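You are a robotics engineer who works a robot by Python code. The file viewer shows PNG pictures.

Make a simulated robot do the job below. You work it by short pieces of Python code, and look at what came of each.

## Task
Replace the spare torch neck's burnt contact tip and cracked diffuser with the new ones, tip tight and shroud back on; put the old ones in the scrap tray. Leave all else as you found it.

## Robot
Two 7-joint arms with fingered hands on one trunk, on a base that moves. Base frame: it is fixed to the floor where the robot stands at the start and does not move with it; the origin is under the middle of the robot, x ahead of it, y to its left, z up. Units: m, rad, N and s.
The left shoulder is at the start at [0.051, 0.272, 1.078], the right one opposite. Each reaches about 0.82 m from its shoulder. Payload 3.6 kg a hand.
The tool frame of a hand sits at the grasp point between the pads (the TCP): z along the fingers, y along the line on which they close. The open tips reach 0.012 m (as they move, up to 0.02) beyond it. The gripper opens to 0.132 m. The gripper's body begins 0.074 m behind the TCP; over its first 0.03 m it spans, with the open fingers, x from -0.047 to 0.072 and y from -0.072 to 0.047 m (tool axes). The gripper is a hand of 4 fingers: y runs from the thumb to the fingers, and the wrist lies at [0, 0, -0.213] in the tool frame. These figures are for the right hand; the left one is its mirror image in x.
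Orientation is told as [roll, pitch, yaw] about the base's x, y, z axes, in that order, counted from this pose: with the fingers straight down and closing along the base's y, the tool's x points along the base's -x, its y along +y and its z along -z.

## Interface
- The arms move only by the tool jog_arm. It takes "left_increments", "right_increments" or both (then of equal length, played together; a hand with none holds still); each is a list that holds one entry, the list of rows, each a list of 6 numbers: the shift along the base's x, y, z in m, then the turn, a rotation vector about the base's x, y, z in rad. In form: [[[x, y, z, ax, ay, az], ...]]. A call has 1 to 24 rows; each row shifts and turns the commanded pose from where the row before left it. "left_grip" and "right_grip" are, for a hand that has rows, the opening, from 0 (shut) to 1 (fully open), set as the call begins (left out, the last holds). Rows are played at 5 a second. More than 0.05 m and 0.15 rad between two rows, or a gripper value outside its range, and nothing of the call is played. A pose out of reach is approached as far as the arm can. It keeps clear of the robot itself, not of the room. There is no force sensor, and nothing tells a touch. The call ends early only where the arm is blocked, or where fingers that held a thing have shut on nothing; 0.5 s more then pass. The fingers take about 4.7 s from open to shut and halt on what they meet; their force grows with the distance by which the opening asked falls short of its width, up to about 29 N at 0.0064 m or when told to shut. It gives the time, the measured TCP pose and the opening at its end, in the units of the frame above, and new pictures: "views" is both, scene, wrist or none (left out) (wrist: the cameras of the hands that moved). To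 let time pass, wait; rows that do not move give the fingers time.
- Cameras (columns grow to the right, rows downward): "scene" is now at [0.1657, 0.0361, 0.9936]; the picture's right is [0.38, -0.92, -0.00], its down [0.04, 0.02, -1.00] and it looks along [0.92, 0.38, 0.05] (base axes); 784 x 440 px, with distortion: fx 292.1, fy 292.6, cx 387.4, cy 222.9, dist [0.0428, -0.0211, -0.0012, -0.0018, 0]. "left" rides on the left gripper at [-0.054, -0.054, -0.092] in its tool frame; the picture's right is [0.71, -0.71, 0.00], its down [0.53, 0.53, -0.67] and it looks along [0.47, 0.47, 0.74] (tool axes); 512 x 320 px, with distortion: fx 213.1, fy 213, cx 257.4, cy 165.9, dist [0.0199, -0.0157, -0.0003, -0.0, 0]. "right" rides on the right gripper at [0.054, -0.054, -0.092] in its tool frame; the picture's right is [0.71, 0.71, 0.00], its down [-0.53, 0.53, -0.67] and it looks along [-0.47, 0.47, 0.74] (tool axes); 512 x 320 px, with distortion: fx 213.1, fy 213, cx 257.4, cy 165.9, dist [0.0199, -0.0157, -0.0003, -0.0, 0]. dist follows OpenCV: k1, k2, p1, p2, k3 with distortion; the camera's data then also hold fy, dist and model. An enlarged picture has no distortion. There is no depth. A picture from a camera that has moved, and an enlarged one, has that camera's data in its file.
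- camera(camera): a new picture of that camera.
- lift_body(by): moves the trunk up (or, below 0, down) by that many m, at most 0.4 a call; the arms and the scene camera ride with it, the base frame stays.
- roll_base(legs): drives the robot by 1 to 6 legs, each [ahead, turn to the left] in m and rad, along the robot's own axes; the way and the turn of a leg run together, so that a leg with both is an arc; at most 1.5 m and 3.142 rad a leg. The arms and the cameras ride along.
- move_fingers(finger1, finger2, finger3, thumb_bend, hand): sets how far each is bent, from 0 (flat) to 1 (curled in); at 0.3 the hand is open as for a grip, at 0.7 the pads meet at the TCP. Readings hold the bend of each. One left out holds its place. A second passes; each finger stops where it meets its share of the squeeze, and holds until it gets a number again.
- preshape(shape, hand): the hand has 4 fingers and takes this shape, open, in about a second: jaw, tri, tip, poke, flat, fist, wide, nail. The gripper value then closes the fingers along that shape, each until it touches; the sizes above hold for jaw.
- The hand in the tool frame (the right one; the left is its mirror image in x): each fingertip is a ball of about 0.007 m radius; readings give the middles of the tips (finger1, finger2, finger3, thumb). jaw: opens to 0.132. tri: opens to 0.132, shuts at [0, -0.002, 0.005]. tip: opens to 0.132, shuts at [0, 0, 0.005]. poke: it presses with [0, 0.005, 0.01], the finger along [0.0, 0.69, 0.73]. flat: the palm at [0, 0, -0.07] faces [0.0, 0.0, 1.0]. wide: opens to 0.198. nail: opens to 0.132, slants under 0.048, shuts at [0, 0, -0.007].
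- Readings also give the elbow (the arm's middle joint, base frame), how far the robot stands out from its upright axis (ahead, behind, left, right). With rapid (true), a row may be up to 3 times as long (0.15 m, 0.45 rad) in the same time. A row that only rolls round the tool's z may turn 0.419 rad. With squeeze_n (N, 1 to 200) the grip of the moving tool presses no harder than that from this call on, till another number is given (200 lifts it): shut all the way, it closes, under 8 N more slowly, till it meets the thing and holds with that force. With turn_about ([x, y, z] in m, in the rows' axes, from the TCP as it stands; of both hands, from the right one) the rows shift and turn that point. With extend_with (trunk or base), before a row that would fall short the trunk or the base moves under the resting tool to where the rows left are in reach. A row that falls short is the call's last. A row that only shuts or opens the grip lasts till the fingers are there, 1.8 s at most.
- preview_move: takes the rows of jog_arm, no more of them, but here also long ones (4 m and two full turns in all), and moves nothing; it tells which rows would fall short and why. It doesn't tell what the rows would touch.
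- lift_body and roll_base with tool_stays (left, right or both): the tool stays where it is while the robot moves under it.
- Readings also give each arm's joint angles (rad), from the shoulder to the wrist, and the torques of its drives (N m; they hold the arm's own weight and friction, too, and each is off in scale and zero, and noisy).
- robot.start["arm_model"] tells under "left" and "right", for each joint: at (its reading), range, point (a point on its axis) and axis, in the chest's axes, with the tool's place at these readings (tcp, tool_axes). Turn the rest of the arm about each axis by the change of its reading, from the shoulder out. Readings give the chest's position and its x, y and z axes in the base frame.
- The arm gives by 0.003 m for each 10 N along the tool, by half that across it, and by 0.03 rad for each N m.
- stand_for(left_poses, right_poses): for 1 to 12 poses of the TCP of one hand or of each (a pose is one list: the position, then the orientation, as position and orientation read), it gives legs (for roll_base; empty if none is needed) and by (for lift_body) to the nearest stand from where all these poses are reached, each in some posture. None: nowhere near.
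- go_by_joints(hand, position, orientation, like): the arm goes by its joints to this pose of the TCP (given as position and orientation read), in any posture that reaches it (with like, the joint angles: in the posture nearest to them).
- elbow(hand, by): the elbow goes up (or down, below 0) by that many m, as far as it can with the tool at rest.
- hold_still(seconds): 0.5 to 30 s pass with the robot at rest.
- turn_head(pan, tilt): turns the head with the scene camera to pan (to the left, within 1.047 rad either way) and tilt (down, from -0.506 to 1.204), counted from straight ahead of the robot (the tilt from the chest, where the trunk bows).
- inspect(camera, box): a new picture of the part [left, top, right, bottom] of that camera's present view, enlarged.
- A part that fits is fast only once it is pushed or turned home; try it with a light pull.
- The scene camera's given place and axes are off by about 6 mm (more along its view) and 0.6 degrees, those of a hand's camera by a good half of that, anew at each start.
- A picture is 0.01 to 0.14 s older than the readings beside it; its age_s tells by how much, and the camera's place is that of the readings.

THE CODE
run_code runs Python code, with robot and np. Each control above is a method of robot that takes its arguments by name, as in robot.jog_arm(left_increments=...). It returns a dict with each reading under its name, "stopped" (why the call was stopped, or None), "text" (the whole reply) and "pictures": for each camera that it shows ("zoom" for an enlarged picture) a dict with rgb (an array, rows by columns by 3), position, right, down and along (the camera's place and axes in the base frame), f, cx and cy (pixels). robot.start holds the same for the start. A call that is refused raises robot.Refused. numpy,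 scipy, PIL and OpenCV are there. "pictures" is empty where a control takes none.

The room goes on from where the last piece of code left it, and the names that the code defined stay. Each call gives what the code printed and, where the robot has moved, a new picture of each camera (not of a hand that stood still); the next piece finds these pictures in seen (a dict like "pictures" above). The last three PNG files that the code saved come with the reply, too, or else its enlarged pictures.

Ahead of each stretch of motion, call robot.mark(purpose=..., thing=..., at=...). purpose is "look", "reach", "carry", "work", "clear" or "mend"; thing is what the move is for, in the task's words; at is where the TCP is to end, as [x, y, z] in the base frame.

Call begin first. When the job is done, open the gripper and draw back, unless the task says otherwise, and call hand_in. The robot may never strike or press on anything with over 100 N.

Request:
begin()

```text
The code runs in /workdir/runs/start0.
t: 0.0
left_position: [0.3818, 0.35, 1.2014]
left_orientation: [0.001, 0.0, 0.0]
left_grip_width: 0.1318
left_shape: jaw
left_bend: [0.3, 0.3, 0.3, 0.3]
left_fingertips: [[-0.073, 0.0003, 0.005], [-0.0006, 0.0731, 0.0054], [0.073, 0.0005, 0.0048], [-0.0004, -0.0731, 0.005]]
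left_joint angles: [2.538, 1.4, -1.778, 1.503, -0.888, 2.011, -0.918]
left_joint torques: [9.43, -2.33, 5.57, -2.23, -0.03, 0.09, 0.13]
left_elbow: [0.168, 0.4831, 1.2753]
right_position: [0.4116, -0.0816, 1.2183]
right_orientation: [-0.002, 0.001, -0.001]
right_grip_width: 0.132
right_shape: jaw
right_bend: [0.3, 0.3, 0.3, 0.3]
right_fingertips: [[0.0716, -0.0001, 0.0053], [0.0004, 0.0729, 0.0052], [-0.0723, -0.0001, 0.0054], [-0.0003, -0.0734, 0.0046]]
right_joint angles: [2.384, 0.702, -1.374, 1.119, -0.881, 1.997, 2.663]
right_joint torques: [12.01, 2.85, 4.14, -1.07, -0.05, -0.03, 0.07]
right_elbow: [0.2741, -0.3002, 1.2986]
trunk travel left (down, up): [-0.322, 0.354]
robot x, y, heading: [-0.0011, 0.0019, 0.003]
stands out: [0.491, 0.25, 0.56, 0.364]
chest position: [0.0185, 0.0009, 1.0446]
chest axes: [[0.9967, -0.0001, -0.0809], [0.0001, 1.0, 0.0], [0.0809, 0.0, 0.9967]]
head pan, tilt: [0.391, -0.049]
at 0 s; pictures: scene, right, left
```

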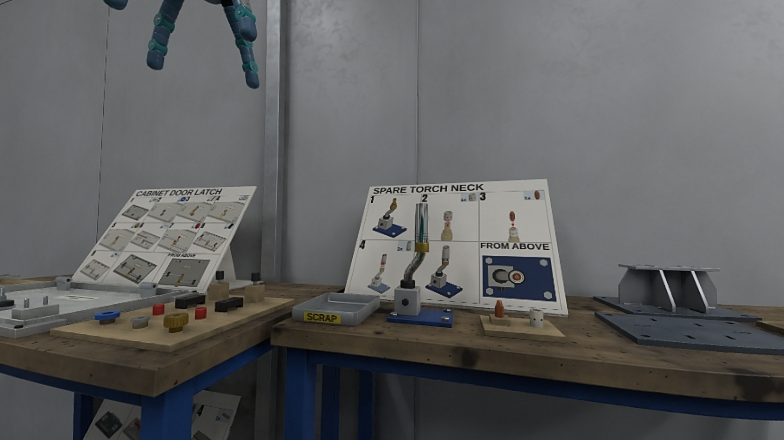

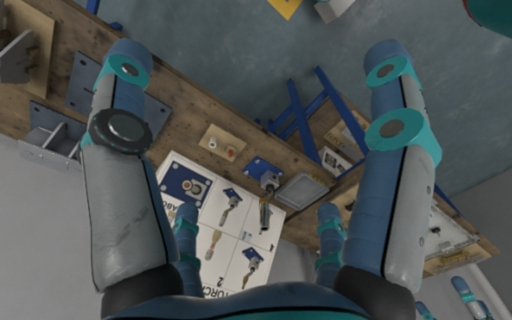

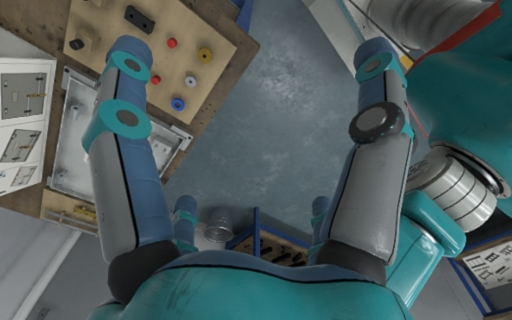

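```python
from PIL import Image
def save(p,name): Image.fromarray(p['rgb']).save(name)
print(robot.start.keys())
print(robot.start['arm_model'])
for k,p in robot.start['pictures'].items(): print(k,{a:b for a,b in p.items() if a!='rgb'})
Z={}
for n,b in dict(card=[340,170,580,320],torch=[370,190,470,335],parts=[470,285,570,345]).items():
    r=robot.inspect(camera='scene',box=b); Z[n]=r['pictures']['zoom']; save(Z[n],n+'.png'); print({a:b for a,b in Z[n].items() if a!='rgb'},Z[n]['rgb'].shape)
```

```text
dict_keys(['stopped', 'text', 't', 'left_position', 'left_orientation', 'left_grip_width', 'left_shape', 'left_bend', 'left_fingertips', 'left_joint angles', 'left_joint torques', 'left_elbow', 'right_position', 'right_orientation', 'right_grip_width', 'right_shape', 'right_bend', 'right_fingertips', 'right_joint angles', 'right_joint torques', 'right_elbow', 'trunk travel left (down, up)', 'robot x, y, heading', 'stands out', 'chest position', 'chest axes', 'head pan, tilt', 'pictures', 'arm_model'])
{'left': {'at': [2.53736, 1.39888, -1.77936, 1.50273, -0.8889, 2.01114, -0.91717], 'range': [[-1.15192, 2.96706], [-0.40143, 2.56563], [-2.56563, 2.56563], [0.03491, 2.51327], [-2.86234, 2.86234], [-2.00713, 2.00713], [-3.00197, 3.00197]], 'point': [[0.019, 0.2145, 0.0015], [0.0304, 0.2717, 0.0365], [0.0545, 0.341, 0.0946], [0.1302, 0.4852, 0.2431], [0.1992, 0.4572, 0.3048], [0.3326, 0.3494, 0.3993], [0.337, 0.3494, 0.3445]], 'axis': [[0.0002, -0.9553, -0.2956], [-0.8233, -0.1679, 0.5421], [-0.2578, -0.7404, -0.6208], [0.7008, 0.299, -0.6476], [-0.6811, 0.5503, -0.483], [0.6063, 0.7937, 0.0493], [-0.081, 0.0, 0.9967]], 'slides': [False, False, False, False, False, False, False], 'tcp': [0.3498, 0.3494, 0.1871], 'tool_axes': [[-0.9967, 0.0004, -0.081], [0.0004, 1.0, 0.0001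], [0.081, 0.0, -0.9967]]}, 'right': {'at': [2.38377, 0.70075, -1.37323, 1.11823, -0.88174, 1.99578, 2.66337], 'range': [[-1.15192, 2.96706], [-0.40143, 2.56563], [-2.56563, 2.56563], [0.03491, 2.51327], [-2.86234, 2.86234], [-2.00713, 2.00713], [-3.00197, 3.00197]], 'point': [[0.019, -0.2146, 0.0014], [0.0328, -0.2724, 0.0346], [0.092, -0.2888, 0.1052], [0.2336, -0.2983, 0.2738], [0.284, -0.2409, 0.333], [0.3593, -0.0825, 0.4201], [0.3638, -0.0825, 0.3653]], 'axis': [[-0.0002, -0.9554, 0.2955], [0.7269, -0.2031, -0.656], [0.6322, -0.1751, 0.7548], [-0.7654, 0.01, 0.6434], [0.3846, 0.8089, 0.4448], [-0.8849, 0.4602, -0.0718], [0.0808, 0.0, -0.9967]], 'slides': [False, False, False, False, False, False, False], 'tcp': [0.3766, -0.0825, 0.2079], 'tool_axes': [[-0.9967, 0.0001, -0.0808], [0.0001, 1.0, 0.0], [0.0808, 0.0, -0.9967]]}}
scene {'position': array([0.1657, 0.0361, 0.9936]), 'right': array([ 3.817e-01, -9.243e-01, -3.000e-04]), 'down': array([ 0.045 ,  0.0189, -0.9988]), 'along': array([0.9232, 0.3812, 0.0488]), 'f': 292.1, 'cx': 387.4, 'cy': 222.9, 'fy': 292.6, 'dist': array([ 0.0428, -0.0211, -0.0012, -0.0018,  0.    ]), 'model': 'radial', 'age_s': 0.025}
right {'position': array([ 0.356 , -0.1382,  1.3124]), 'right': array([-7.072e-01,  7.070e-01,  5.000e-04]), 'down': array([0.5271, 0.5268, 0.6668]), 'along': array([ 0.4711,  0.4718, -0.7452]), 'f': 213.1, 'cx': 257.4, 'cy': 165.9, 'fy': 213.0, 'dist': array([ 0.0199, -0.0157, -0.0003, -0.    ,  0.    ]), 'model': 'radial', 'age_s': 0.025}
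left {'position': array([0.4366, 0.2947, 1.2922]), 'right': array([-7.066e-01, -7.076e-01, -6.000e-04]), 'down': array([-0.5264,  0.5252,  0.6686]), 'along': array([-0.4727,  0.4728, -0.7436]), 'f': 213.1, 'cx': 257.4, 'cy': 165.9, 'fy': 213.0, 'dist': array([ 0.0199, -0.0157, -0.0003, -0.    ,  0.    ]), 'model': 'radial', 'age_s': 0.042}
{'position': array([0.1657, 0.0361, 0.9936]), 'right': array([ 3.817e-01, -9.243e-01, -3.000e-04]), 'down': array([ 0.045 ,  0.0189, -0.9988]), 'along': array([0.9232, 0.3812, 0.0488]), 'f': 868.7, 'cx': 179.0, 'cy': 156.3, 'age_s': 0.025} (443, 784, 3)
{'position': array([0.1657, 0.0361, 0.9936]), 'right': array([ 3.817e-01, -9.243e-01, -3.000e-04]), 'down': array([ 0.045 ,  0.0189, -0.9988]), 'along': array([0.9232, 0.3812, 0.0488]), 'f': 898.3, 'cx': 291.8, 'cy': 100.7, 'age_s': 0.025} (443, 784, 3)
{'position': array([0.1657, 0.0361, 0.9936]), 'right': array([ 3.817e-01, -9.243e-01, -3.000e-04]), 'down': array([ 0.045 ,  0.0189, -0.9988]), 'along': array([0.9232, 0.3812, 0.0488]), 'f': 2170.5, 'cx': -584.3, 'cy': -456.4, 'age_s': 0.025} (443, 784, 3)
at 0 s; pictures: card.png, torch.png, parts.png
```

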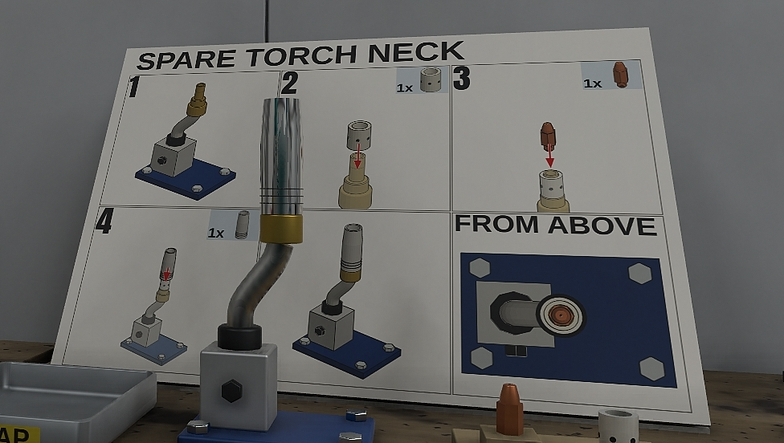

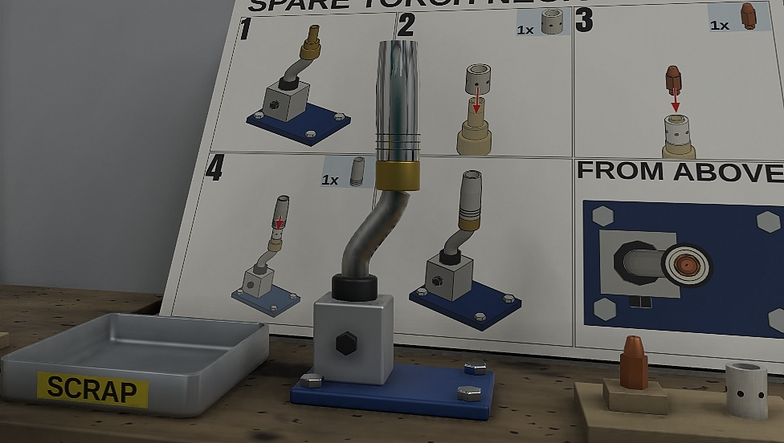

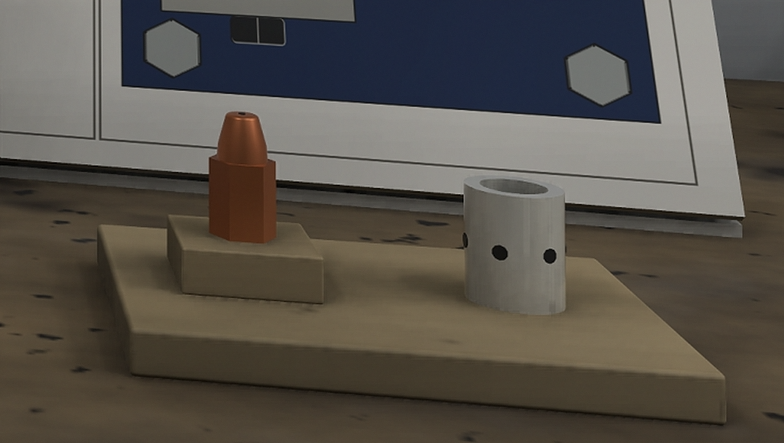

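```python
for n,b in dict(c1=[420,188,550,245],c2=[360,238,470,302]).items():
    r=robot.inspect(camera='scene',box=b); Z[n]=r['pictures']['zoom']; save(Z[n],n+'.png')
r=robot.inspect(camera='right',box=[180,115,340,235]); Z['r1']=r['pictures']['zoom']; save(Z['r1'],'r1.png'); print({a:b for a,b in Z['r1'].items() if a!='rgb'},Z['r1']['rgb'].shape)
```

```text
{'position': array([ 0.356 , -0.1382,  1.3124]), 'right': array([-7.072e-01,  7.070e-01,  5.000e-04]), 'down': array([0.5271, 0.5268, 0.6668]), 'along': array([ 0.4711,  0.4718, -0.7452]), 'f': 568.7, 'cx': 249.0, 'cy': 135.6, 'age_s': 0.025} (320, 512, 3)
at 0 s; pictures: c1.png, c2.png, r1.png
```

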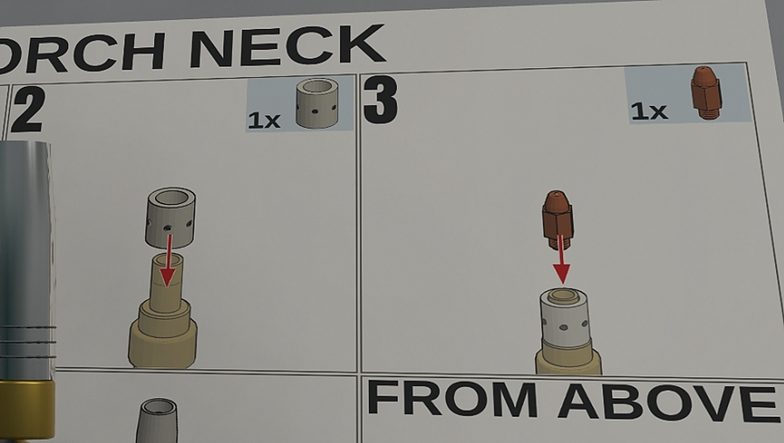

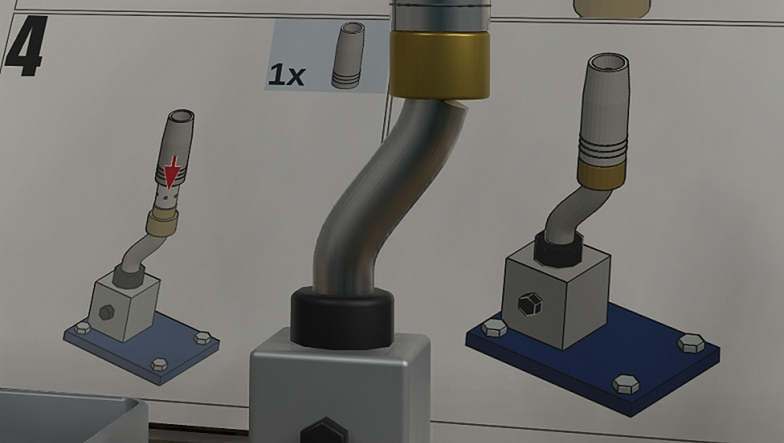

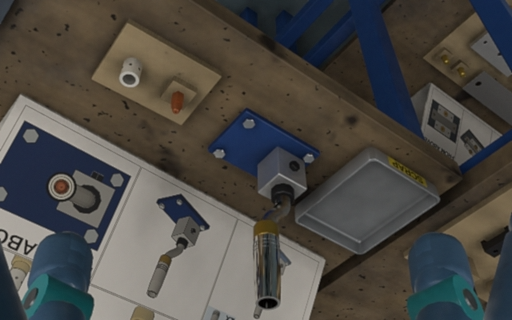

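```python
import cv2
np.set_printoptions(precision=4,suppress=True,linewidth=160)
def ray(p,u,v):
    fx=p['f']; fy=p.get('fy',fx)
    if 'dist' in p and p['dist'] is not None:
        K=np.array([[fx,0,p['cx']],[0,fy,p['cy']],[0,0,1.]])
        x,y=cv2.undistortPoints(np.array([[[u,v]]],float),K,np.array(p['dist'],float))[0,0]
    else: x,y=(u-p['cx'])/fx,(v-p['cy'])/fy
    d=np.array(p['along'])+x*np.array(p['right'])+y*np.array(p['down'])
    return np.array(p['position'],float),d/np.linalg.norm(d)
def proj(p,X):
    d=np.array(X,float)-p['position']; z=d@p['along']; x=d@p['right']/z; y=d@p['down']/z
    if 'dist' in p and p['dist'] is not None:
        k1,k2,p1,p2,k3=p['dist']; r2=x*x+y*y; s=1+k1*r2+k2*r2*r2+k3*r2**3
        x,y=x*s+2*p1*x*y+p2*(r2+2*x*x), y*s+p1*(r2+2*y*y)+2*p2*x*y
    return np.array([p['cx']+p['f']*x,p['cy']+p.get('fy',p['f'])*y])
def tri(*obs):
    A=np.zeros((3,3));b=np.zeros(3);R=[]
    for p,u,v in obs:
        o,d=ray(p,u,v);M=np.eye(3)-np.outer(d,d);A+=M;b+=M@o;R.append((o,M))
    X=np.linalg.solve(A,b)
    return X,[round(float(np.linalg.norm(M@(X-o))),4) for o,M in R]
def onz(p,u,v,z):
    o,d=ray(p,u,v);return o+d*(z-o[2])/d[2]
T,P,R1=Z['torch'],Z['parts'],Z['r1']
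print('shroud top',tri((T,398,41),(R1,268,302)))
print('newtip top',tri((P,241,114),(R1,177,110)))
print('diff top',tri((P,515,186),(R1,129,79)))
print('bolt front right',tri((T,469,390),(R1,249,123)))
print('bolt front left',tri((T,311,377),(R1,309,158)))
print('bolt back right',tri((T,475,366),(R1,219,153)))
print('board FR',tri((P,725,376),(R1,127,22)))
print('board FL',tri((P,131,333),(R1,222,76)))
print('board BR',tri((P,596,259),(R1,92,78)))
print('board BL',tri((P,98,226),(R1,181,125)))
print('tray FR',tri((T,200,377),(R1,370,148)))
print('tray BR',tri((T,268,323),(R1,295,213)))
print('tray BL',tri((T,108,314),(R1,359,253)))
print('tray FL',tri((T,3,362),(R1,440,198)))
C=Z['card']
print('card BL',tri((C,47,366),(R1,325,260)))
print('card BR',tri((C,709,424),(R1,22,95)))
```

```text
shroud top (array([0.6421, 0.1701, 1.0507]), [0.0005, 0.0005])
newtip top (array([0.6416, 0.052 , 0.8997]), [0.0006, 0.0006])
diff top (array([0.6527, 0.002 , 0.8876]), [0.0011, 0.0011])
bolt front right (array([0.623 , 0.1289, 0.8706]), [0.0003, 0.0003])
bolt front left (array([0.6118, 0.2095, 0.8717]), [0.0, 0.0])
bolt back right (array([0.676 , 0.1363, 0.87  ]), [0.0005, 0.0005])
board FR (array([ 0.6199, -0.029 ,  0.8641]), [0.0005, 0.0005])
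board FL (array([0.6024, 0.0711, 0.8651]), [0.0009, 0.0009])
board BR (array([ 0.6931, -0.0161,  0.8648]), [0.0009, 0.0009])
board BL (array([0.6776, 0.0836, 0.8655]), [0.0008, 0.0008])
tray FR (array([0.5522, 0.2403, 0.8808]), [0.0032, 0.0032])
tray BR (array([0.6753, 0.2598, 0.8828]), [0.0028, 0.0028])
tray BL (array([0.6704, 0.3733, 0.8816]), [0.0019, 0.0019])
tray FL (array([0.5428, 0.3533, 0.8817]), [0.0002, 0.0002])
card BL (array([0.7184, 0.3662, 0.8713]), [0.002, 0.002])
card BR (array([ 0.7619, -0.053 ,  0.862 ]), [0.0011, 0.0011])
at 0 s; pictures: none, as the robot has not moved
```

```python
S0=robot.start['pictures']
print('left table corner',onz(S0['left'],260,45,0.855),onz(S0['scene'],153,371,0.855))
print('front edge',onz(S0['scene'],272,326,0.855),onz(S0['scene'],500,349,0.855),onz(S0['scene'],780,375,0.855))
for u,v in [(129,47),(649,27)]:
    print('card top ray',[onz(C,u,v,z) for z in (1.09,1.11,1.13)])
L=[[0.642,0.170,1.0,0,0,0],[0.642,0.170,1.08,0,0,0],[0.653,0.002,0.88,0,0,0],[0.653,0.002,1.06,0,0,0],[0.61,0.31,0.89,0,0,0]]
Rr=[[0.642,0.170,1.02,0,0,0.8],[0.642,0.170,1.11,0,0,0.8],[0.62,-0.17,1.11,0,0,0.8]]
print(robot.stand_for(left_poses=L,right_poses=Rr)['text'])
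r=robot.inspect(camera='scene',box=[400,195,445,262]); save(r['pictures']['zoom'],'a.png'); Z['sh0']=r['pictures']['zoom']; print({a:b for a,b in Z['sh0'].items() if a!='rgb'})
r=robot.inspect(camera='scene',box=[560,250,784,380]); save(r['pictures']['zoom'],'b.png')
r=robot.inspect(camera='right',box=[195,125,255,165]); save(r['pictures']['zoom'],'c.png'); Z['r2']=r['pictures']['zoom']
```

```text
left table corner [0.3648 0.3601 0.855 ] [0.3665 0.3822 0.855 ]
front edge [0.5311 0.3824 0.855 ] [0.5646 0.0492 0.855 ] [ 0.5901 -0.2151  0.855 ]
card top ray [array([0.6605, 0.2748, 1.09  ]), array([0.7631, 0.3243, 1.11  ]), array([0.8658, 0.3738, 1.13  ])]
card top ray [array([ 0.7144, -0.0234,  1.09  ]), array([ 0.8282, -0.0357,  1.11  ]), array([ 0.9421, -0.048 ,  1.13  ])]
legs: [[0.0, 0.197], [0.3824, 0.0], [0.0, -0.197]]
by: 0.2
{'position': array([0.1657, 0.0361, 0.9936]), 'right': array([ 0.3817, -0.9243, -0.0003]), 'down': array([ 0.045 ,  0.0189, -0.9988]), 'along': array([0.9232, 0.3812, 0.0488]), 'f': 1935.5, 'cx': 159.4, 'cy': 184.5, 'age_s': 0.025}
at 0 s; pictures: scene, a.png, b.png, c.png
```

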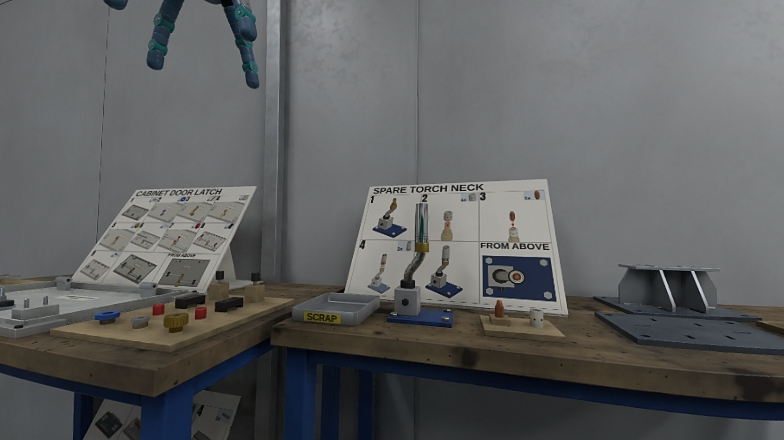

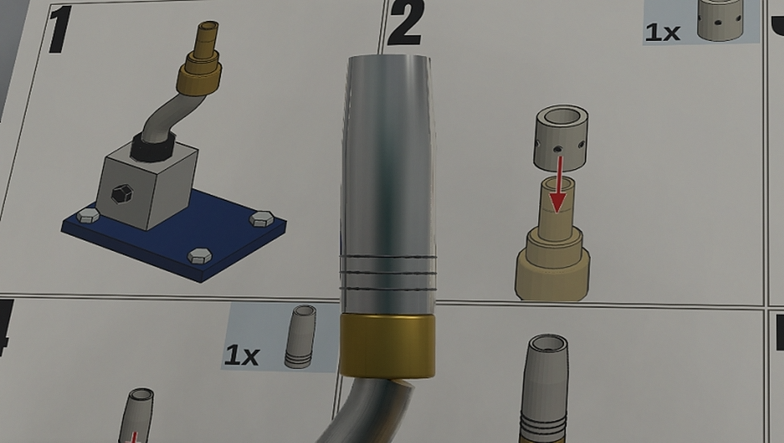

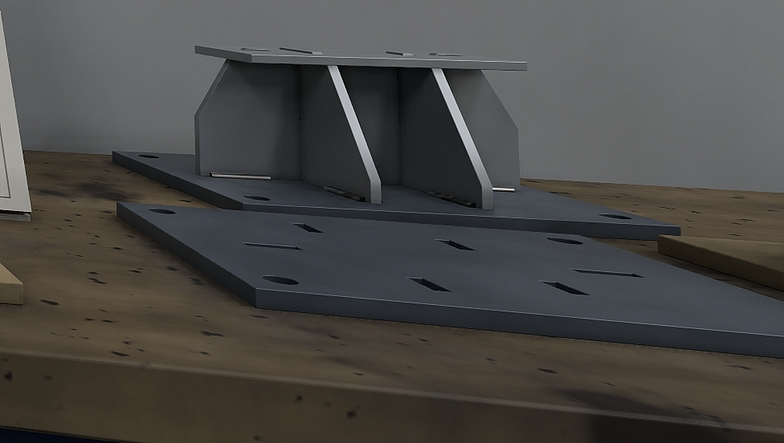

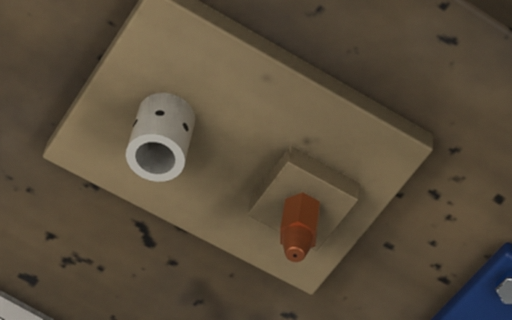

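```python
from scipy.spatial.transform import Rotation as Rot
from scipy.optimize import least_squares
AM=robot.start['arm_model']
R0=np.diag([-1.,1,-1])
def Rtool(o): return Rot.from_euler('xyz',o).as_matrix()@R0
def fk(h,q):
    m=AM[h]; Rm=np.eye(3); t=np.zeros(3); pts=[]
    for i in range(7):
        a=np.array(m['axis'][i]); a=a/np.linalg.norm(a); p=np.array(m['point'][i])
        pts.append(Rm@p+t)
        Ri=Rot.from_rotvec(a*(q[i]-m['at'][i])).as_matrix()
        t=Rm@(p-Ri@p)+t; Rm=Rm@Ri
    return Rm@np.array(m['tcp'])+t, Rm@np.array(m['tool_axes']).T, pts
def ik(h,cp,cR,pos,ori,q0,w=0.003):
    Rt=cR.T@Rtool(ori); pt=cR.T@(np.array(pos)-cp); rg=np.array(AM[h]['range']).copy(); rg[6]=[-9,9]
    q0=np.clip(q0,rg[:,0]+.02,rg[:,1]-.02)
    def f(q):
        p,R,_=fk(h,q); return np.r_[p-pt,0.3*Rot.from_matrix(R@Rt.T).as_rotvec(),w*(q-q0)[:6]]
    s=least_squares(f,q0,bounds=(rg[:,0],rg[:,1])); return s.x,np.linalg.norm(s.fun[:6]),cp+cR@fk(h,s.x)[2][3]
st=robot.start
cp0=np.array(st['chest position']); cR0=np.array(st['chest axes']).T
for d,th,by in [(0.18,0.28,0.15),(0.2,0.28,0.2),(0.16,0.3,0.2)]:
    xy=np.array([d*np.sin(th)/th,d*(1-np.cos(th))/th,by]); Rz=Rot.from_euler('z',th).as_matrix()
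    cp=xy+Rz@cp0; cR=Rz@cR0
    print(d,th,by,xy)
    for h,PP in (('left',L),('right',Rr)):
        q=np.array(st[h+'_joint angles'])
        for p in PP:
            q,e,el=ik(h,cp,cR,p[:3],p[3:],q); print(' ',h,p[:3],q.round(2),round(e,4),el.round(2))
```

```text
0.18 0.28 0.15 [0.1777 0.025  0.15  ]
  left [0.642, 0.17, 1.0] [ 1.94  0.43 -1.76  1.36 -1.15  1.21 -0.66] 0.0 [0.45 0.37 1.3 ]
  left [0.642, 0.17, 1.08] [ 2.05  0.48 -1.69  1.33 -1.05  1.35 -0.7 ] 0.0 [0.44 0.37 1.34]
  left [0.653, 0.002, 0.88] [ 1.76 -0.28 -1.8   0.54 -1.14  1.24 -0.76] 0.0002 [0.44 0.18 1.18]
  left [0.653, 0.002, 1.06] [ 2.08 -0.08 -1.62  0.7  -1.02  1.47 -0.71] 0.0 [0.45 0.2  1.29]
  left [0.61, 0.31, 0.89] [ 1.74  0.7  -1.94  1.57 -1.33  0.97 -0.75] 0.0001 [0.42 0.47 1.26]
  right [0.642, 0.17, 1.02] [ 1.88  0.39 -1.59  1.29 -1.24  1.36  2.27] 0.0 [ 0.59 -0.11  1.29]
  right [0.642, 0.17, 1.11] [ 2.01  0.43 -1.52  1.23 -1.14  1.51  2.22] 0.0 [ 0.58 -0.11  1.33]
  right [0.62, -0.17, 1.11] [ 1.93  1.54 -1.58  2.17 -1.18  1.48  2.03] 0.0001 [ 0.51 -0.44  1.34]
0.2 0.28 0.2 [0.1974 0.0278 0.2   ]
  left [0.642, 0.17, 1.0] [ 1.86  0.42 -1.78  1.45 -1.25  1.13 -0.56] 0.0 [0.48 0.38 1.33]
  left [0.642, 0.17, 1.08] [ 1.98  0.49 -1.7   1.46 -1.15  1.26 -0.6 ] 0.0 [0.46 0.38 1.37]
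  left [0.653, 0.002, 0.88] [ 1.66 -0.29 -1.82  0.58 -1.23  1.16 -0.7 ] 0.0002 [0.46 0.19 1.2 ]
  left [0.653, 0.002, 1.06] [ 2.   -0.05 -1.62  0.9  -1.12  1.36 -0.58] 0.0 [0.48 0.23 1.32]
  left [0.61, 0.31, 0.89] [ 1.65  0.67 -1.95  1.59 -1.46  0.91 -0.67] 0.0001 [0.45 0.47 1.28]
  right [0.642, 0.17, 1.02] [ 1.81  0.37 -1.62  1.38 -1.33  1.27  2.36] 0.0 [ 0.62 -0.11  1.31]
  right [0.642, 0.17, 1.11] [ 1.94  0.43 -1.54  1.37 -1.21  1.41  2.33] 0.0 [ 0.61 -0.12  1.36]
  right [0.62, -0.17, 1.11] [ 1.85  1.56 -1.63  2.3  -1.29  1.37  2.11] 0.0001 [ 0.53 -0.44  1.37]
0.16 0.3 0.2 [0.1576 0.0238 0.2   ]
  left [0.642, 0.17, 1.0] [ 1.85  0.31 -1.8   1.19 -1.17  1.17 -0.75] 0.0001 [0.44 0.35 1.31]
  left [0.642, 0.17, 1.08] [ 1.97  0.38 -1.73  1.2  -1.09  1.3  -0.77] 0.0 [0.43 0.35 1.36]
  left [0.653, 0.002, 0.88] [ 1.58 -0.4  -1.63  0.28 -1.41  1.23 -0.89] 0.0201 [0.4  0.17 1.18]
  left [0.653, 0.002, 1.06] [ 1.94 -0.32 -1.47  0.29 -1.27  1.53 -0.9 ] 0.0 [0.41 0.16 1.28]
  left [0.61, 0.31, 0.89] [ 1.51  0.6  -1.72  1.36 -1.51  1.1  -0.82] 0.0001 [0.4  0.46 1.23]
  right [0.642, 0.17, 1.02] [ 1.8   0.37 -1.64  1.23 -1.29  1.29  2.23] 0.0 [ 0.58 -0.1   1.3 ]
  right [0.642, 0.17, 1.11] [ 1.93  0.43 -1.57  1.22 -1.2   1.43  2.2 ] 0.0 [ 0.58 -0.11  1.35]
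  right [0.62, -0.17, 1.11] [ 1.85  1.53 -1.66  2.16 -1.29  1.37  2.02] 0.0001 [ 0.5  -0.43  1.37]
at 0 s; pictures: none, as the robot has not moved
```

```python
for d,th,by in [(0.2,0.19,0.15)]:
    xy=np.array([d*np.sin(th)/th,d*(1-np.cos(th))/th,by]); Rz=Rot.from_euler('z',th).as_matrix()
    cp=xy+Rz@cp0; cR=Rz@cR0
    print(d,th,by,xy)
    for h,PP in (('left',L),('right',Rr)):
        q=np.array(st[h+'_joint angles'])
        for p in PP:
            q,e,el=ik(h,cp,cR,p[:3],p[3:],q); print(' ',h,p[:3],q.round(2),round(e,4),el.round(2))
for z in (0,0.15,0.3): print(z,onz(S0['right'],326,23,z),onz(S0['right'],288,20,z),onz(S0['left'],305,3,z),onz(S0['left'],357,78,z))
r=robot.inspect(camera='right',box=[230,0,400,110]); save(r['pictures']['zoom'],'a.png')
r=robot.inspect(camera='left',box=[280,0,512,150]); save(r['pictures']['zoom'],'b.png')
```

```text
0.2 0.19 0.15 [0.1988 0.0189 0.15  ]
  left [0.642, 0.17, 1.0] [ 1.93  0.62 -1.76  1.62 -1.22  1.18 -0.5 ] 0.0 [0.49 0.39 1.31]
  left [0.642, 0.17, 1.08] [ 2.04  0.68 -1.69  1.59 -1.1   1.32 -0.56] 0.0 [0.47 0.4  1.35]
  left [0.653, 0.002, 0.88] [ 1.78 -0.01 -1.8   1.01 -1.24  1.13 -0.47] 0.0001 [0.51 0.22 1.21]
  left [0.653, 0.002, 1.06] [ 2.06  0.16 -1.61  1.1  -1.08  1.38 -0.48] 0.0 [0.5  0.24 1.31]
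  left [0.61, 0.31, 0.89] [ 1.72  0.89 -1.95  1.79 -1.46  0.95 -0.61] 0.0001 [0.45 0.49 1.27]
  right [0.642, 0.17, 1.02] [ 1.92  0.25 -1.58  1.2  -1.22  1.36  2.24] 0.0 [ 0.59 -0.11  1.28]
  right [0.642, 0.17, 1.11] [ 2.05  0.29 -1.5   1.13 -1.12  1.51  2.19] 0.0 [ 0.57 -0.11  1.33]
  right [0.62, -0.17, 1.11] [ 1.95  1.4  -1.57  2.15 -1.17  1.46  2.06] 0.0001 [ 0.51 -0.44  1.34]
0 [0.2387 0.2446 0.    ] [0.3686 0.0963 0.    ] [0.1994 0.2089 0.    ] [-0.306   0.2039  0.    ]
0.15 [0.2521 0.2008 0.15  ] [0.3671 0.0695 0.15  ] [0.227  0.2189 0.15  ] [-0.2198  0.2144  0.15  ]
0.3 [0.2655 0.1571 0.3   ] [0.3657 0.0427 0.3   ] [0.2545 0.2288 0.3   ] [-0.1336  0.225   0.3   ]
at 0 s; pictures: a.png, b.png
```

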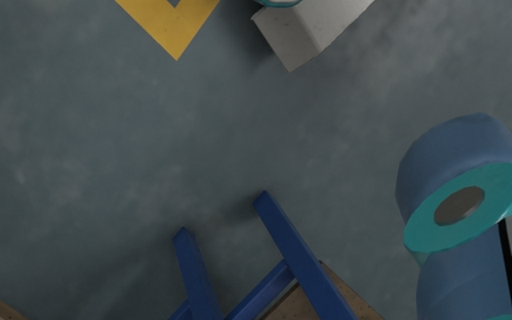

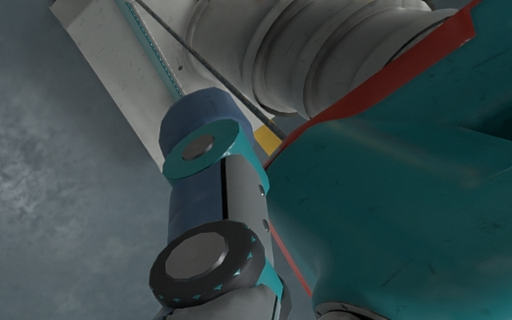

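```python
leg=onz(S0['right'],291,80,0); print('leg',leg)
assert leg[1]>0.36
def show(r,hs=('left','right')):
    print('t',r['t'],'stopped',r['stopped'])
    for h in hs:
        if h+'_position' in r:
            print(h,r[h+'_position'],r[h+'_orientation'],'w',r[h+'_grip_width'],'q',r[h+'_joint angles']); print('   tips',r[h+'_fingertips'],'tau',r[h+'_joint torques'])
robot.mark(purpose='reach',thing='spare torch neck',at=[0.62,0.02,1.22])
r=robot.lift_body(by=0.15,tool_stays='both'); print(r['stopped'])
r=robot.roll_base(legs=[[0.2,0.19]]); print(r['stopped'])
robot.mark(purpose='look',thing='spare torch neck',at=list(r['right_position']))
r=robot.turn_head(pan=0.12,tilt=0.3); print(r['text'])
last=r
```

```text
leg [0.5479 0.3427 0.    ]
Traceback (most recent call last):
  File "code7", line 2, in <module>
    assert leg[1]>0.36
           ^^^^^^^^^^^
AssertionError
at 0 s; pictures: none, as the robot has not moved
```

```python
def show(r,hs=('left','right')):
    print('t',r['t'],'stopped',r['stopped'])
    for h in hs:
        if h+'_position' in r:
            print(h,r[h+'_position'],r[h+'_orientation'],'w',r[h+'_grip_width'],'q',r[h+'_joint angles']); print('   tips',r[h+'_fingertips'],'tau',r[h+'_joint torques'])
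robot.mark(purpose='reach',thing='spare torch neck',at=[0.62,0.02,1.22])
r=robot.lift_body(by=0.15,tool_stays='both'); print(r['stopped'])
r=robot.roll_base(legs=[[0.2,0.19]]); print(r['stopped'])
robot.mark(purpose='look',thing='spare torch neck',at=list(r['right_position']))
r=robot.turn_head(pan=0.12,tilt=0.3); print(r['text'])
last=r
```

```text
None
None
t: 6.4
left_position: [0.51, 0.4274, 1.2018]
left_orientation: [0.0, 0.002, 0.184]
left_grip_width: 0.1318
left_shape: jaw
left_bend: [0.3, 0.3, 0.3, 0.3]
left_fingertips: [[-0.073, 0.0003, 0.005], [-0.0006, 0.0731, 0.0054], [0.073, 0.0005, 0.0048], [-0.0004, -0.0731, 0.005]]
left_joint angles: [2.288, 1.517, -1.899, 1.894, -1.007, 1.62, -0.855]
left_joint torques: [9.66, -1.66, 6.8, -2.3, -0.1, 0.08, 0.07]
left_elbow: [0.2486, 0.549, 1.3846]
right_position: [0.6182, 0.0086, 1.2194]
right_orientation: [0.0, 0.002, 0.184]
right_grip_width: 0.132
right_shape: jaw
right_bend: [0.3, 0.3, 0.3, 0.3]
right_fingertips: [[0.0716, -0.0001, 0.0053], [0.0004, 0.0729, 0.0052], [-0.0723, -0.0001, 0.0054], [-0.0003, -0.0734, 0.0046]]
right_joint angles: [2.11, 0.785, -1.45, 1.571, -0.976, 1.634, 2.798]
right_joint torques: [12.85, 3.22, 5.21, -1.09, -0.13, -0.03, 0.06]
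right_elbow: [0.5486, -0.2706, 1.4008]
trunk travel left (down, up): [-0.471, 0.205]
robot x, y, heading: [0.197, 0.0125, 0.187]
stands out: [0.491, 0.251, 0.597, 0.408]
chest position: [0.2027, 0.0155, 1.1942]
chest axes: [[0.9828, 0.184, -0.0165], [-0.184, 0.9829, 0.0], [0.0162, 0.0031, 0.9999]]
head pan, tilt: [0.12, 0.298]
at 6 s; pictures: scene, right, left
```

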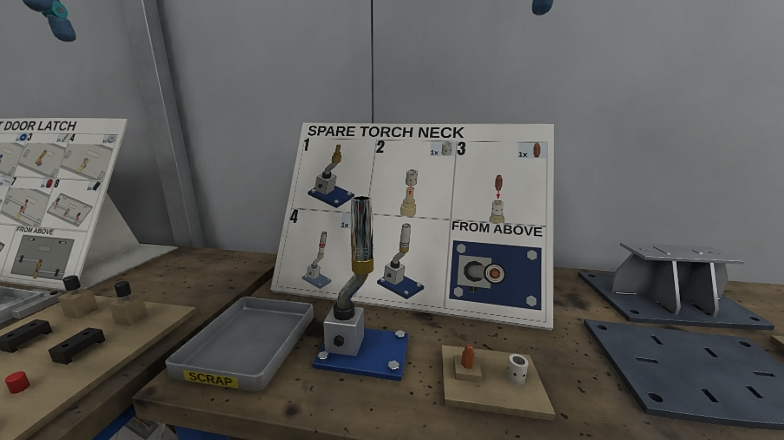

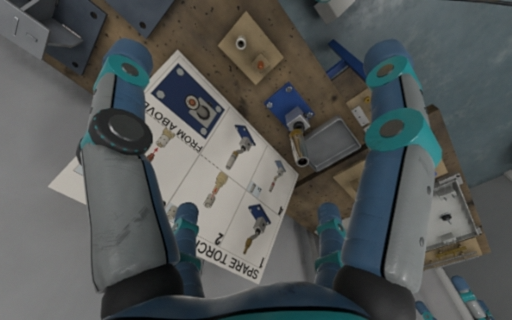

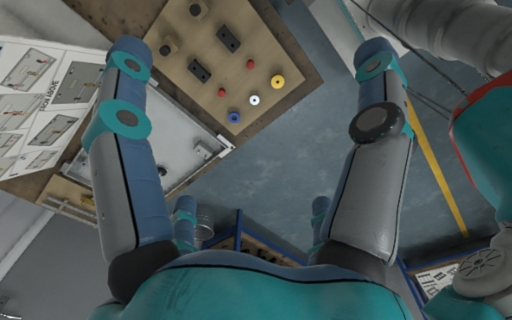

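```python
def cam(c): return robot.camera(camera=c)['pictures'][c]
def zoom(c,X,w,name=None,p=None):
    p=p or cam(c); u,v=proj(p,X); H,W=p['rgb'].shape[:2]; h=w*H/W
    u=min(max(u,w/2),W-w/2); v=min(max(v,h/2),H-h/2)
    z=robot.inspect(camera=c,box=[int(round(u-w/2)),int(round(v-h/2)),int(round(u+w/2)),int(round(v+h/2))])['pictures']['zoom']
    if name: Z[name]=z; save(z,name+'.png')
    return z
def meta(p): print({a:b for a,b in p.items() if a!='rgb'})
S1=dict(seen)
meta(zoom('scene',[0.642,0.170,1.012],170,'s1'))
meta(zoom('right',[0.642,0.170,1.02],80,'r3'))
meta(zoom('scene',[0.647,0.027,0.88],120,'s2'))
```

```text
{'position': array([0.3683, 0.0567, 1.1132]), 'right': array([ 0.3001, -0.9539, -0.0001]), 'down': array([-0.2819, -0.0886, -0.9553]), 'along': array([ 0.9113,  0.2867, -0.2955]), 'f': 1354.2, 'cx': 503.2, 'cy': 179.4, 'age_s': 0.037}
{'position': array([ 0.5742, -0.0562,  1.3119]), 'right': array([-0.8245,  0.5659,  0.001 ]), 'down': array([0.4214, 0.6127, 0.6686]), 'along': array([ 0.3777,  0.5517, -0.7436]), 'f': 1364.1, 'cx': -9.9, 'cy': 261.6, 'age_s': 0.037}
{'position': array([0.3683, 0.0567, 1.1132]), 'right': array([ 0.3001, -0.9539, -0.0001]), 'down': array([-0.2819, -0.0886, -0.9553]), 'along': array([ 0.9113,  0.2867, -0.2955]), 'f': 1931.4, 'cx': -293.1, 'cy': -677.6, 'age_s': 0.037}
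at 6 s; pictures: s1.png, r3.png, s2.png
```

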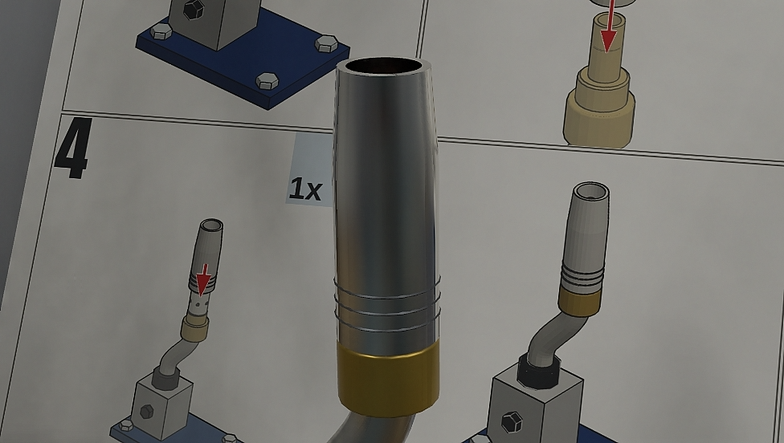

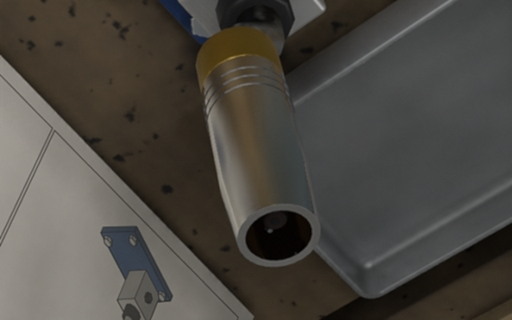

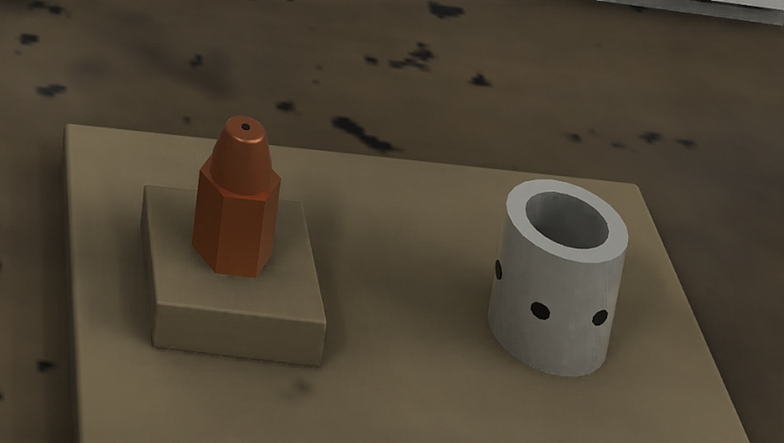

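```python
meta(zoom('right',[0.647,0.027,0.88],80,'r4'))
meta(zoom('right',[0.62,0.25,0.87],160,'r5'))
meta(zoom('scene',[0.62,0.25,0.87],270,'s3'))
```

```text
{'position': array([ 0.5742, -0.0562,  1.3119]), 'right': array([-0.8245,  0.5659,  0.001 ]), 'down': array([0.4214, 0.6127, 0.6686]), 'along': array([ 0.3777,  0.5517, -0.7436]), 'f': 1368.7, 'cx': 303.3, 'cy': 875.2, 'age_s': 0.037}
{'position': array([ 0.5742, -0.0562,  1.3119]), 'right': array([-0.8245,  0.5659,  0.001 ]), 'down': array([0.4214, 0.6127, 0.6686]), 'along': array([ 0.3777,  0.5517, -0.7436]), 'f': 683.2, 'cx': 78.9, 'cy': 277.7, 'age_s': 0.037}
{'position': array([0.3683, 0.0567, 1.1132]), 'right': array([ 0.3001, -0.9539, -0.0001]), 'down': array([-0.2819, -0.0886, -0.9553]), 'along': array([ 0.9113,  0.2867, -0.2955]), 'f': 863.6, 'cx': 652.1, 'cy': -126.9, 'age_s': 0.037}
at 6 s; pictures: r4.png, r5.png, s3.png
```

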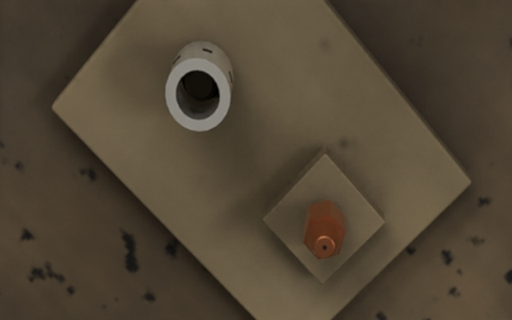

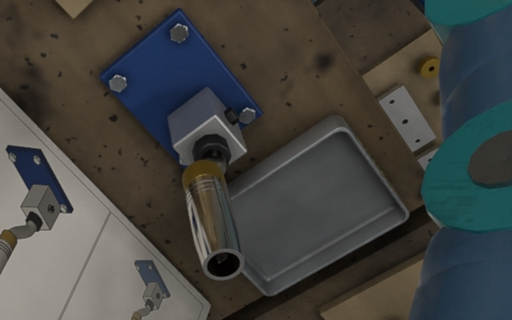

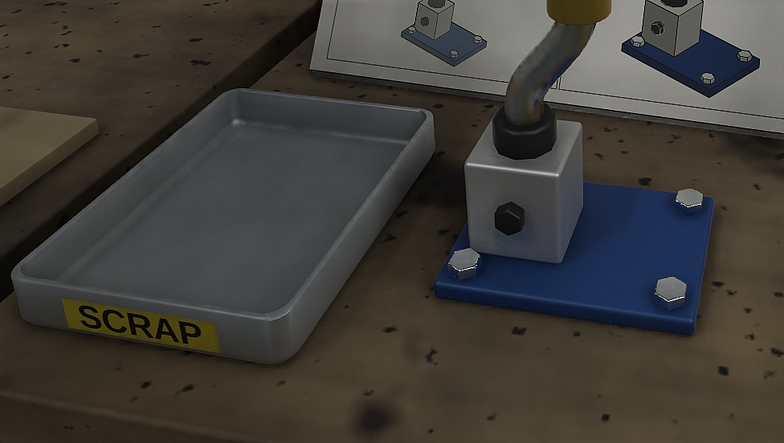

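```python
Z['T'],Z['P'],Z['R1']=T,P,R1
CAMOF=dict(T='scene',P='scene',sh0='scene',s1='scene',s2='scene',s3='scene',R1='right',r2='right',r3='right',r4='right',r5='right')
OBS={'shtop':[('sh0',391,56),('R1',268,302),('s1',384,66),('r3',278.5,235.5)],
'ntip':[('P',241,114),('r2',295,255),('s2',245.5,127),('r4',325,247)],
'ndif':[('P',515,186),('r2',155.5,157.5),('s2',567,221),('r4',198,95)],
'bFR':[('T',469,390),('R1',249,123),('r5',179,33),('s3',671,288)],
'bFL':[('T',311,377),('R1',309,158),('r5',247,117),('s3',464,259)],
'bBR':[('T',475,366),('R1',219,153),('r5',118,84),('s3',690,196)],
'kBL':[('P',168,216),('s2',144,185),('r4',323,284)],
'kBR':[('P',301,223),('s2',303,202),('r4',263,219),('r2',250,212)],
'kFR':[('P',325,258),('s2',326,322),('r4',325,153),('r2',289,160)],
'kFL':[('P',183,250),('s2',157,304),('r4',385,222),('r2',358,198)],
'oBL':[('P',98,226),('s2',66,124),('r2',312,294)],
'oBR':[('P',596,259),('s2',637,184),('r2',44,155),('r4',52,105)],
'oFL':[('P',131,333),('r2',433,147),('r4',471,182)]}
CE={c:np.zeros(6) for c in ('scene','right','left')}
def corr(p,c,e=None):
    e=CE[c] if e is None else e
    A=np.array([p['right'],p['down'],p['along']]).T; q=dict(p)
    q['position']=p['position']+A@e[:3]; B=A@Rot.from_rotvec(e[3:]).as_matrix()
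    q['right'],q['down'],q['along']=B.T; return q
def BA(verbose=True):
    names=list(OBS); cs=list(CE)
    X0=[tri(*[(corr(Z[n],CAMOF[n]),u,v) for n,u,v in OBS[k]])[0] for k in names]
    sg={'scene':np.r_[.004,.004,.006,.007,.007,.007],'right':np.r_[.002,.002,.003,.004,.004,.004]}; sg['left']=sg['right']
    def f(x):
        res=[x[6*i:6*i+6]/sg[c] for i,c in enumerate(cs)]
        PC={n:corr(Z[n],c,x[6*cs.index(c):6*cs.index(c)+6]) for n,c in CAMOF.items()}
        for j,k in enumerate(names):
            X=x[18+3*j:21+3*j]
            for n,u,v in OBS[k]:
                p=PC[n]; s=np.hypot(1.0,p['f']*0.0012); res.append((proj(p,X)-[u,v])/s)
        return np.concatenate(res)
    s=least_squares(f,np.r_[np.concatenate([CE[c] for c in cs]),np.concatenate(X0)],x_scale=0.001)
    sd=np.sqrt(np.diag(np.linalg.inv(s.jac.T@s.jac)))
    for i,c in enumerate(cs): CE[c]=s.x[6*i:6*i+6]; print(c,CE[c],sd[6*i:6*i+6])
    PT={k:s.x[18+3*j:21+3*j] for j,k in enumerate(names)}
    for j,k in enumerate(names): print(k,PT[k],sd[18+3*j:21+3*j])
    print('rms',np.sqrt(np.mean(s.fun[18:]**2))); return PT
PT=BA()
def onaxis(p,u,v,xy):
    o,d=ray(p,u,v); t=(np.array(xy[:2])-o[:2])@d[:2]/(d[:2]@d[:2]); return o+t*d
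p=corr(Z['s1'],'scene')
for nm,(a,b) in dict(top=((336,66),(432,66)),mid=((333,170),(438,170)),bot=((337,342),(439,342)),brassbot=((339,400),(438,400))).items():
    A,B=onaxis(p,*a,PT['shtop']),onaxis(p,*b,PT['shtop']); print(nm,(A+B)/2,np.linalg.norm(A-B))
p=corr(Z['s3'],'scene')
print([onz(p,u,v,0.881) for u,v in [(5,279),(285,318),(436,110),(230,87)]])
```

```text
scene [ 0.0005 -0.003  -0.0003 -0.0054 -0.0049 -0.006 ] [0.002  0.0021 0.0021 0.0039 0.002  0.0038]
right [ 0.0007 -0.0017 -0.0005  0.001   0.0031 -0.0012] [0.0016 0.0017 0.0021 0.0028 0.0027 0.0023]
left [ 0.  0. -0.  0. -0.  0.] [0.002 0.002 0.003 0.004 0.004 0.004]
shtop [0.6387 0.1703 1.0504] [0.0013 0.0019 0.002 ]
ntip [0.6385 0.052  0.9016] [0.0014 0.002  0.002 ]
ndif [0.6469 0.0023 0.8902] [0.0014 0.0021 0.002 ]
bFR [0.6187 0.1283 0.8725] [0.0015 0.002  0.002 ]
bFL [0.6079 0.2088 0.8728] [0.0015 0.002  0.0021]
bBR [0.671  0.1357 0.8722] [0.0016 0.002  0.0021]
kBL [0.6489 0.0671 0.8772] [0.0015 0.002  0.002 ]
kBR [0.6529 0.0413 0.8775] [0.0015 0.002  0.002 ]
kFR [0.6279 0.037  0.8773] [0.0014 0.002  0.002 ]
kFL [0.6236 0.0626 0.877 ] [0.0014 0.002  0.002 ]
oBL [0.6714 0.083  0.8678] [0.0017 0.002  0.0021]
oBR [ 0.6874 -0.0158  0.8678] [0.0015 0.0021 0.002 ]
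oFL [0.5975 0.0703 0.8675] [0.0015 0.002  0.0019]
rms 0.281925835498228
top [0.6384 0.1702 1.0504] 0.021013631347083925
mid [0.6382 0.1704 1.0265] 0.023531982450509737
bot [0.6381 0.1707 0.9844] 0.023815299528002622
brassbot [0.638  0.1709 0.9693] 0.02344723558760966
[array([0.5394, 0.3563, 0.881 ]), array([0.556 , 0.2478, 0.881 ]), array([0.6836, 0.2663, 0.881 ]), array([0.6692, 0.376 , 0.881 ])]
at 6 s; pictures: none, as the robot has not moved
```

```python
def pose(h,r=None):
    r=r or last; return np.array(r[h+'_position']),np.array(r[h+'_orientation'])
def path_rows(p0,wps,drot=(0,0,0),step=0.035,rstep=0.13,n=None,blend=0.02):
    pts=[np.array(p0,float)]+[np.array(w,float) for w in wps]
    dense=[pts[0]]
    for i in range(1,len(pts)-1):
        a,b,c=pts[i-1:i+2]; la,lc=np.linalg.norm(b-a),np.linalg.norm(c-b); k=min(blend,la/2,lc/2)
        A=b+(a-b)/la*k; Cc=b+(c-b)/lc*k
        dense+=[(1-t)**2*A+2*t*(1-t)*b+t*t*Cc for t in np.linspace(0,1,9)]
    dense.append(pts[-1]); dense=np.array(dense)
    s=np.r_[0,np.cumsum(np.linalg.norm(np.diff(dense,axis=0),axis=1))]; drot=np.array(drot,float)
    def prof(n):
        w=np.minimum(1,np.minimum(np.arange(1,n+1)/2.0,np.arange(n,0,-1)/2.5)); return w/w.sum()
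    if n is None:
        n=1
        while prof(n).max()*s[-1]>step or prof(n).max()*np.linalg.norm(drot)>rstep: n+=1
    w=prof(n); u=np.r_[0,np.cumsum(w)]*s[-1]
    Pp=np.array([np.interp(u,s,dense[:,k]) for k in range(3)]).T
    return np.c_[np.diff(Pp,axis=0),np.outer(w,drot)]
def jog(h,rows,grip=None,**kw):
    global last
    a={h+'_increments':[np.array(rows,float).tolist()]}
    if grip is not None: a[h+'_grip']=float(grip)
    last=robot.jog_arm(**a,**kw)
    if last['stopped']: print('STOPPED',last['stopped'])
    return last
def go(h,wps,yaw=None,grip=None,step=0.035,n=None,blend=0.02,**kw):
    p,o=pose(h); dy=0 if yaw is None else (yaw-o[2]+np.pi)%(2*np.pi)-np.pi
    return jog(h,path_rows(p,wps,(0,0,dy),step=step,n=n,blend=blend),grip,**kw)
AX=np.array([0.6385,0.1703])
robot.mark(purpose='reach',thing='shroud',at=[*AX,1.026])
go('right',[[*AX,1.13],[*AX,1.08]],yaw=1.15,grip=0.42,blend=0.04,n=13); show(last,['right'])
meta(zoom('right',[*AX,1.045],160,'r6')); meta(zoom('scene',[*AX,1.06],200,'s4'))
```

```text
t 9.9 stopped None
right [0.6377, 0.1702, 1.0827] [0.0, 0.005, 1.151] w 0.0552 q [1.916, 0.201, -1.45, 1.045, -1.215, 1.529, 1.815]
   tips [[0.0346, 0.0, 0.0056], [0.0002, 0.0336, 0.0055], [-0.0342, -0.0004, 0.0041], [-0.0002, -0.0342, 0.0046]] tau [14.83, 5.99, 5.05, -0.08, -0.08, 0.08, 0.11]
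{'position': array([0.6644, 0.0986, 1.1764]), 'right': array([-0.9344, -0.3561,  0.0044]), 'down': array([-0.2634,  0.6993,  0.6645]), 'along': array([-0.2397,  0.6198, -0.7472]), 'f': 683.7, 'cx': 263.6, 'cy': 300.3, 'age_s': 0.03}
{'position': array([0.3683, 0.0567, 1.1132]), 'right': array([ 0.3  , -0.954,  0.   ]), 'down': array([-0.282 , -0.0887, -0.9553]), 'along': array([ 0.9113,  0.2866, -0.2956]), 'f': 1152.6, 'cx': 497.7, 'cy': 360.1, 'age_s': 0.03}
at 10 s; pictures: scene, right, r6.png, s4.png
```

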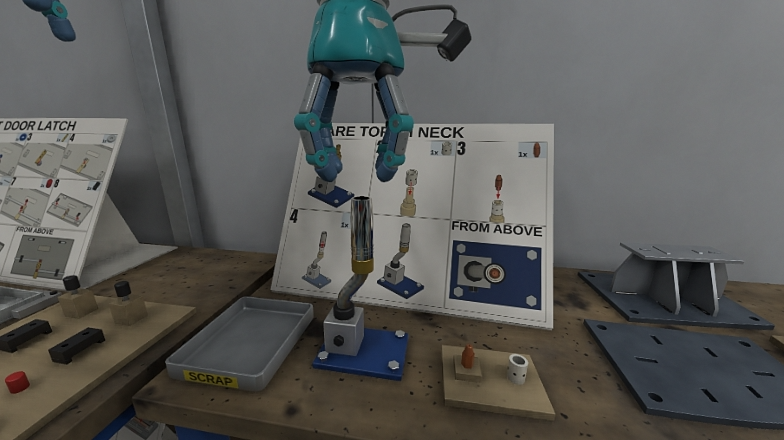

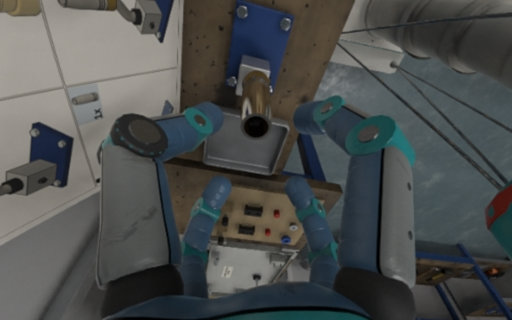

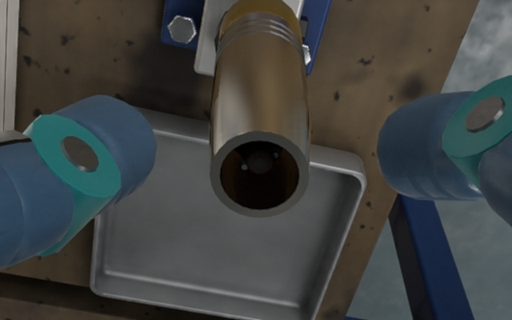

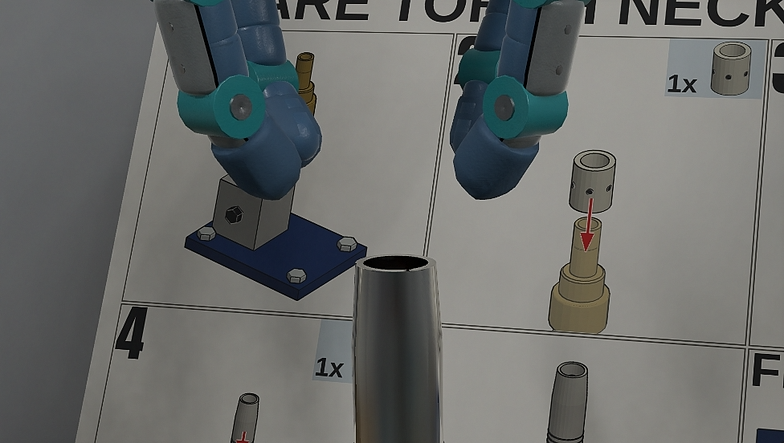

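```python
r=robot.camera(camera='right'); print(r['text'])
def tool2base(h,x,r=None):
    p,o=pose(h,r); return p+Rtool(o)@np.array(x)
tips=np.array([tool2base('right',t) for t in last['right_fingertips']])
for n,c in (('s4','scene'),('r6','right')):
    CAMOF[n]=c; print(n,[proj(corr(Z[n],c),t) for t in tips],proj(corr(Z[n],c),PT['shtop']))
meta(zoom('scene',[*AX,1.07],130,'s5'))
```

```text
taken
s4 [array([495.7252, 172.8127]), array([286.6114, 173.5282]), array([306.845 , 142.6734]), array([484.6812, 143.5687])] [396.4296 262.934 ]
r6 [array([404.1373, 142.0381]), array([369.2316, 351.8019]), array([134.1274, 357.8591]), array([ 97.8187, 147.5021])] [248.3333 183.1137]
{'position': array([0.3683, 0.0567, 1.1132]), 'right': array([ 0.3  , -0.954,  0.   ]), 'down': array([-0.282 , -0.0887, -0.9553]), 'along': array([ 0.9113,  0.2866, -0.2956]), 'f': 1769.2, 'cx': 556.2, 'cy': 494.8, 'age_s': 0.03}
at 10 s; pictures: s5.png
```

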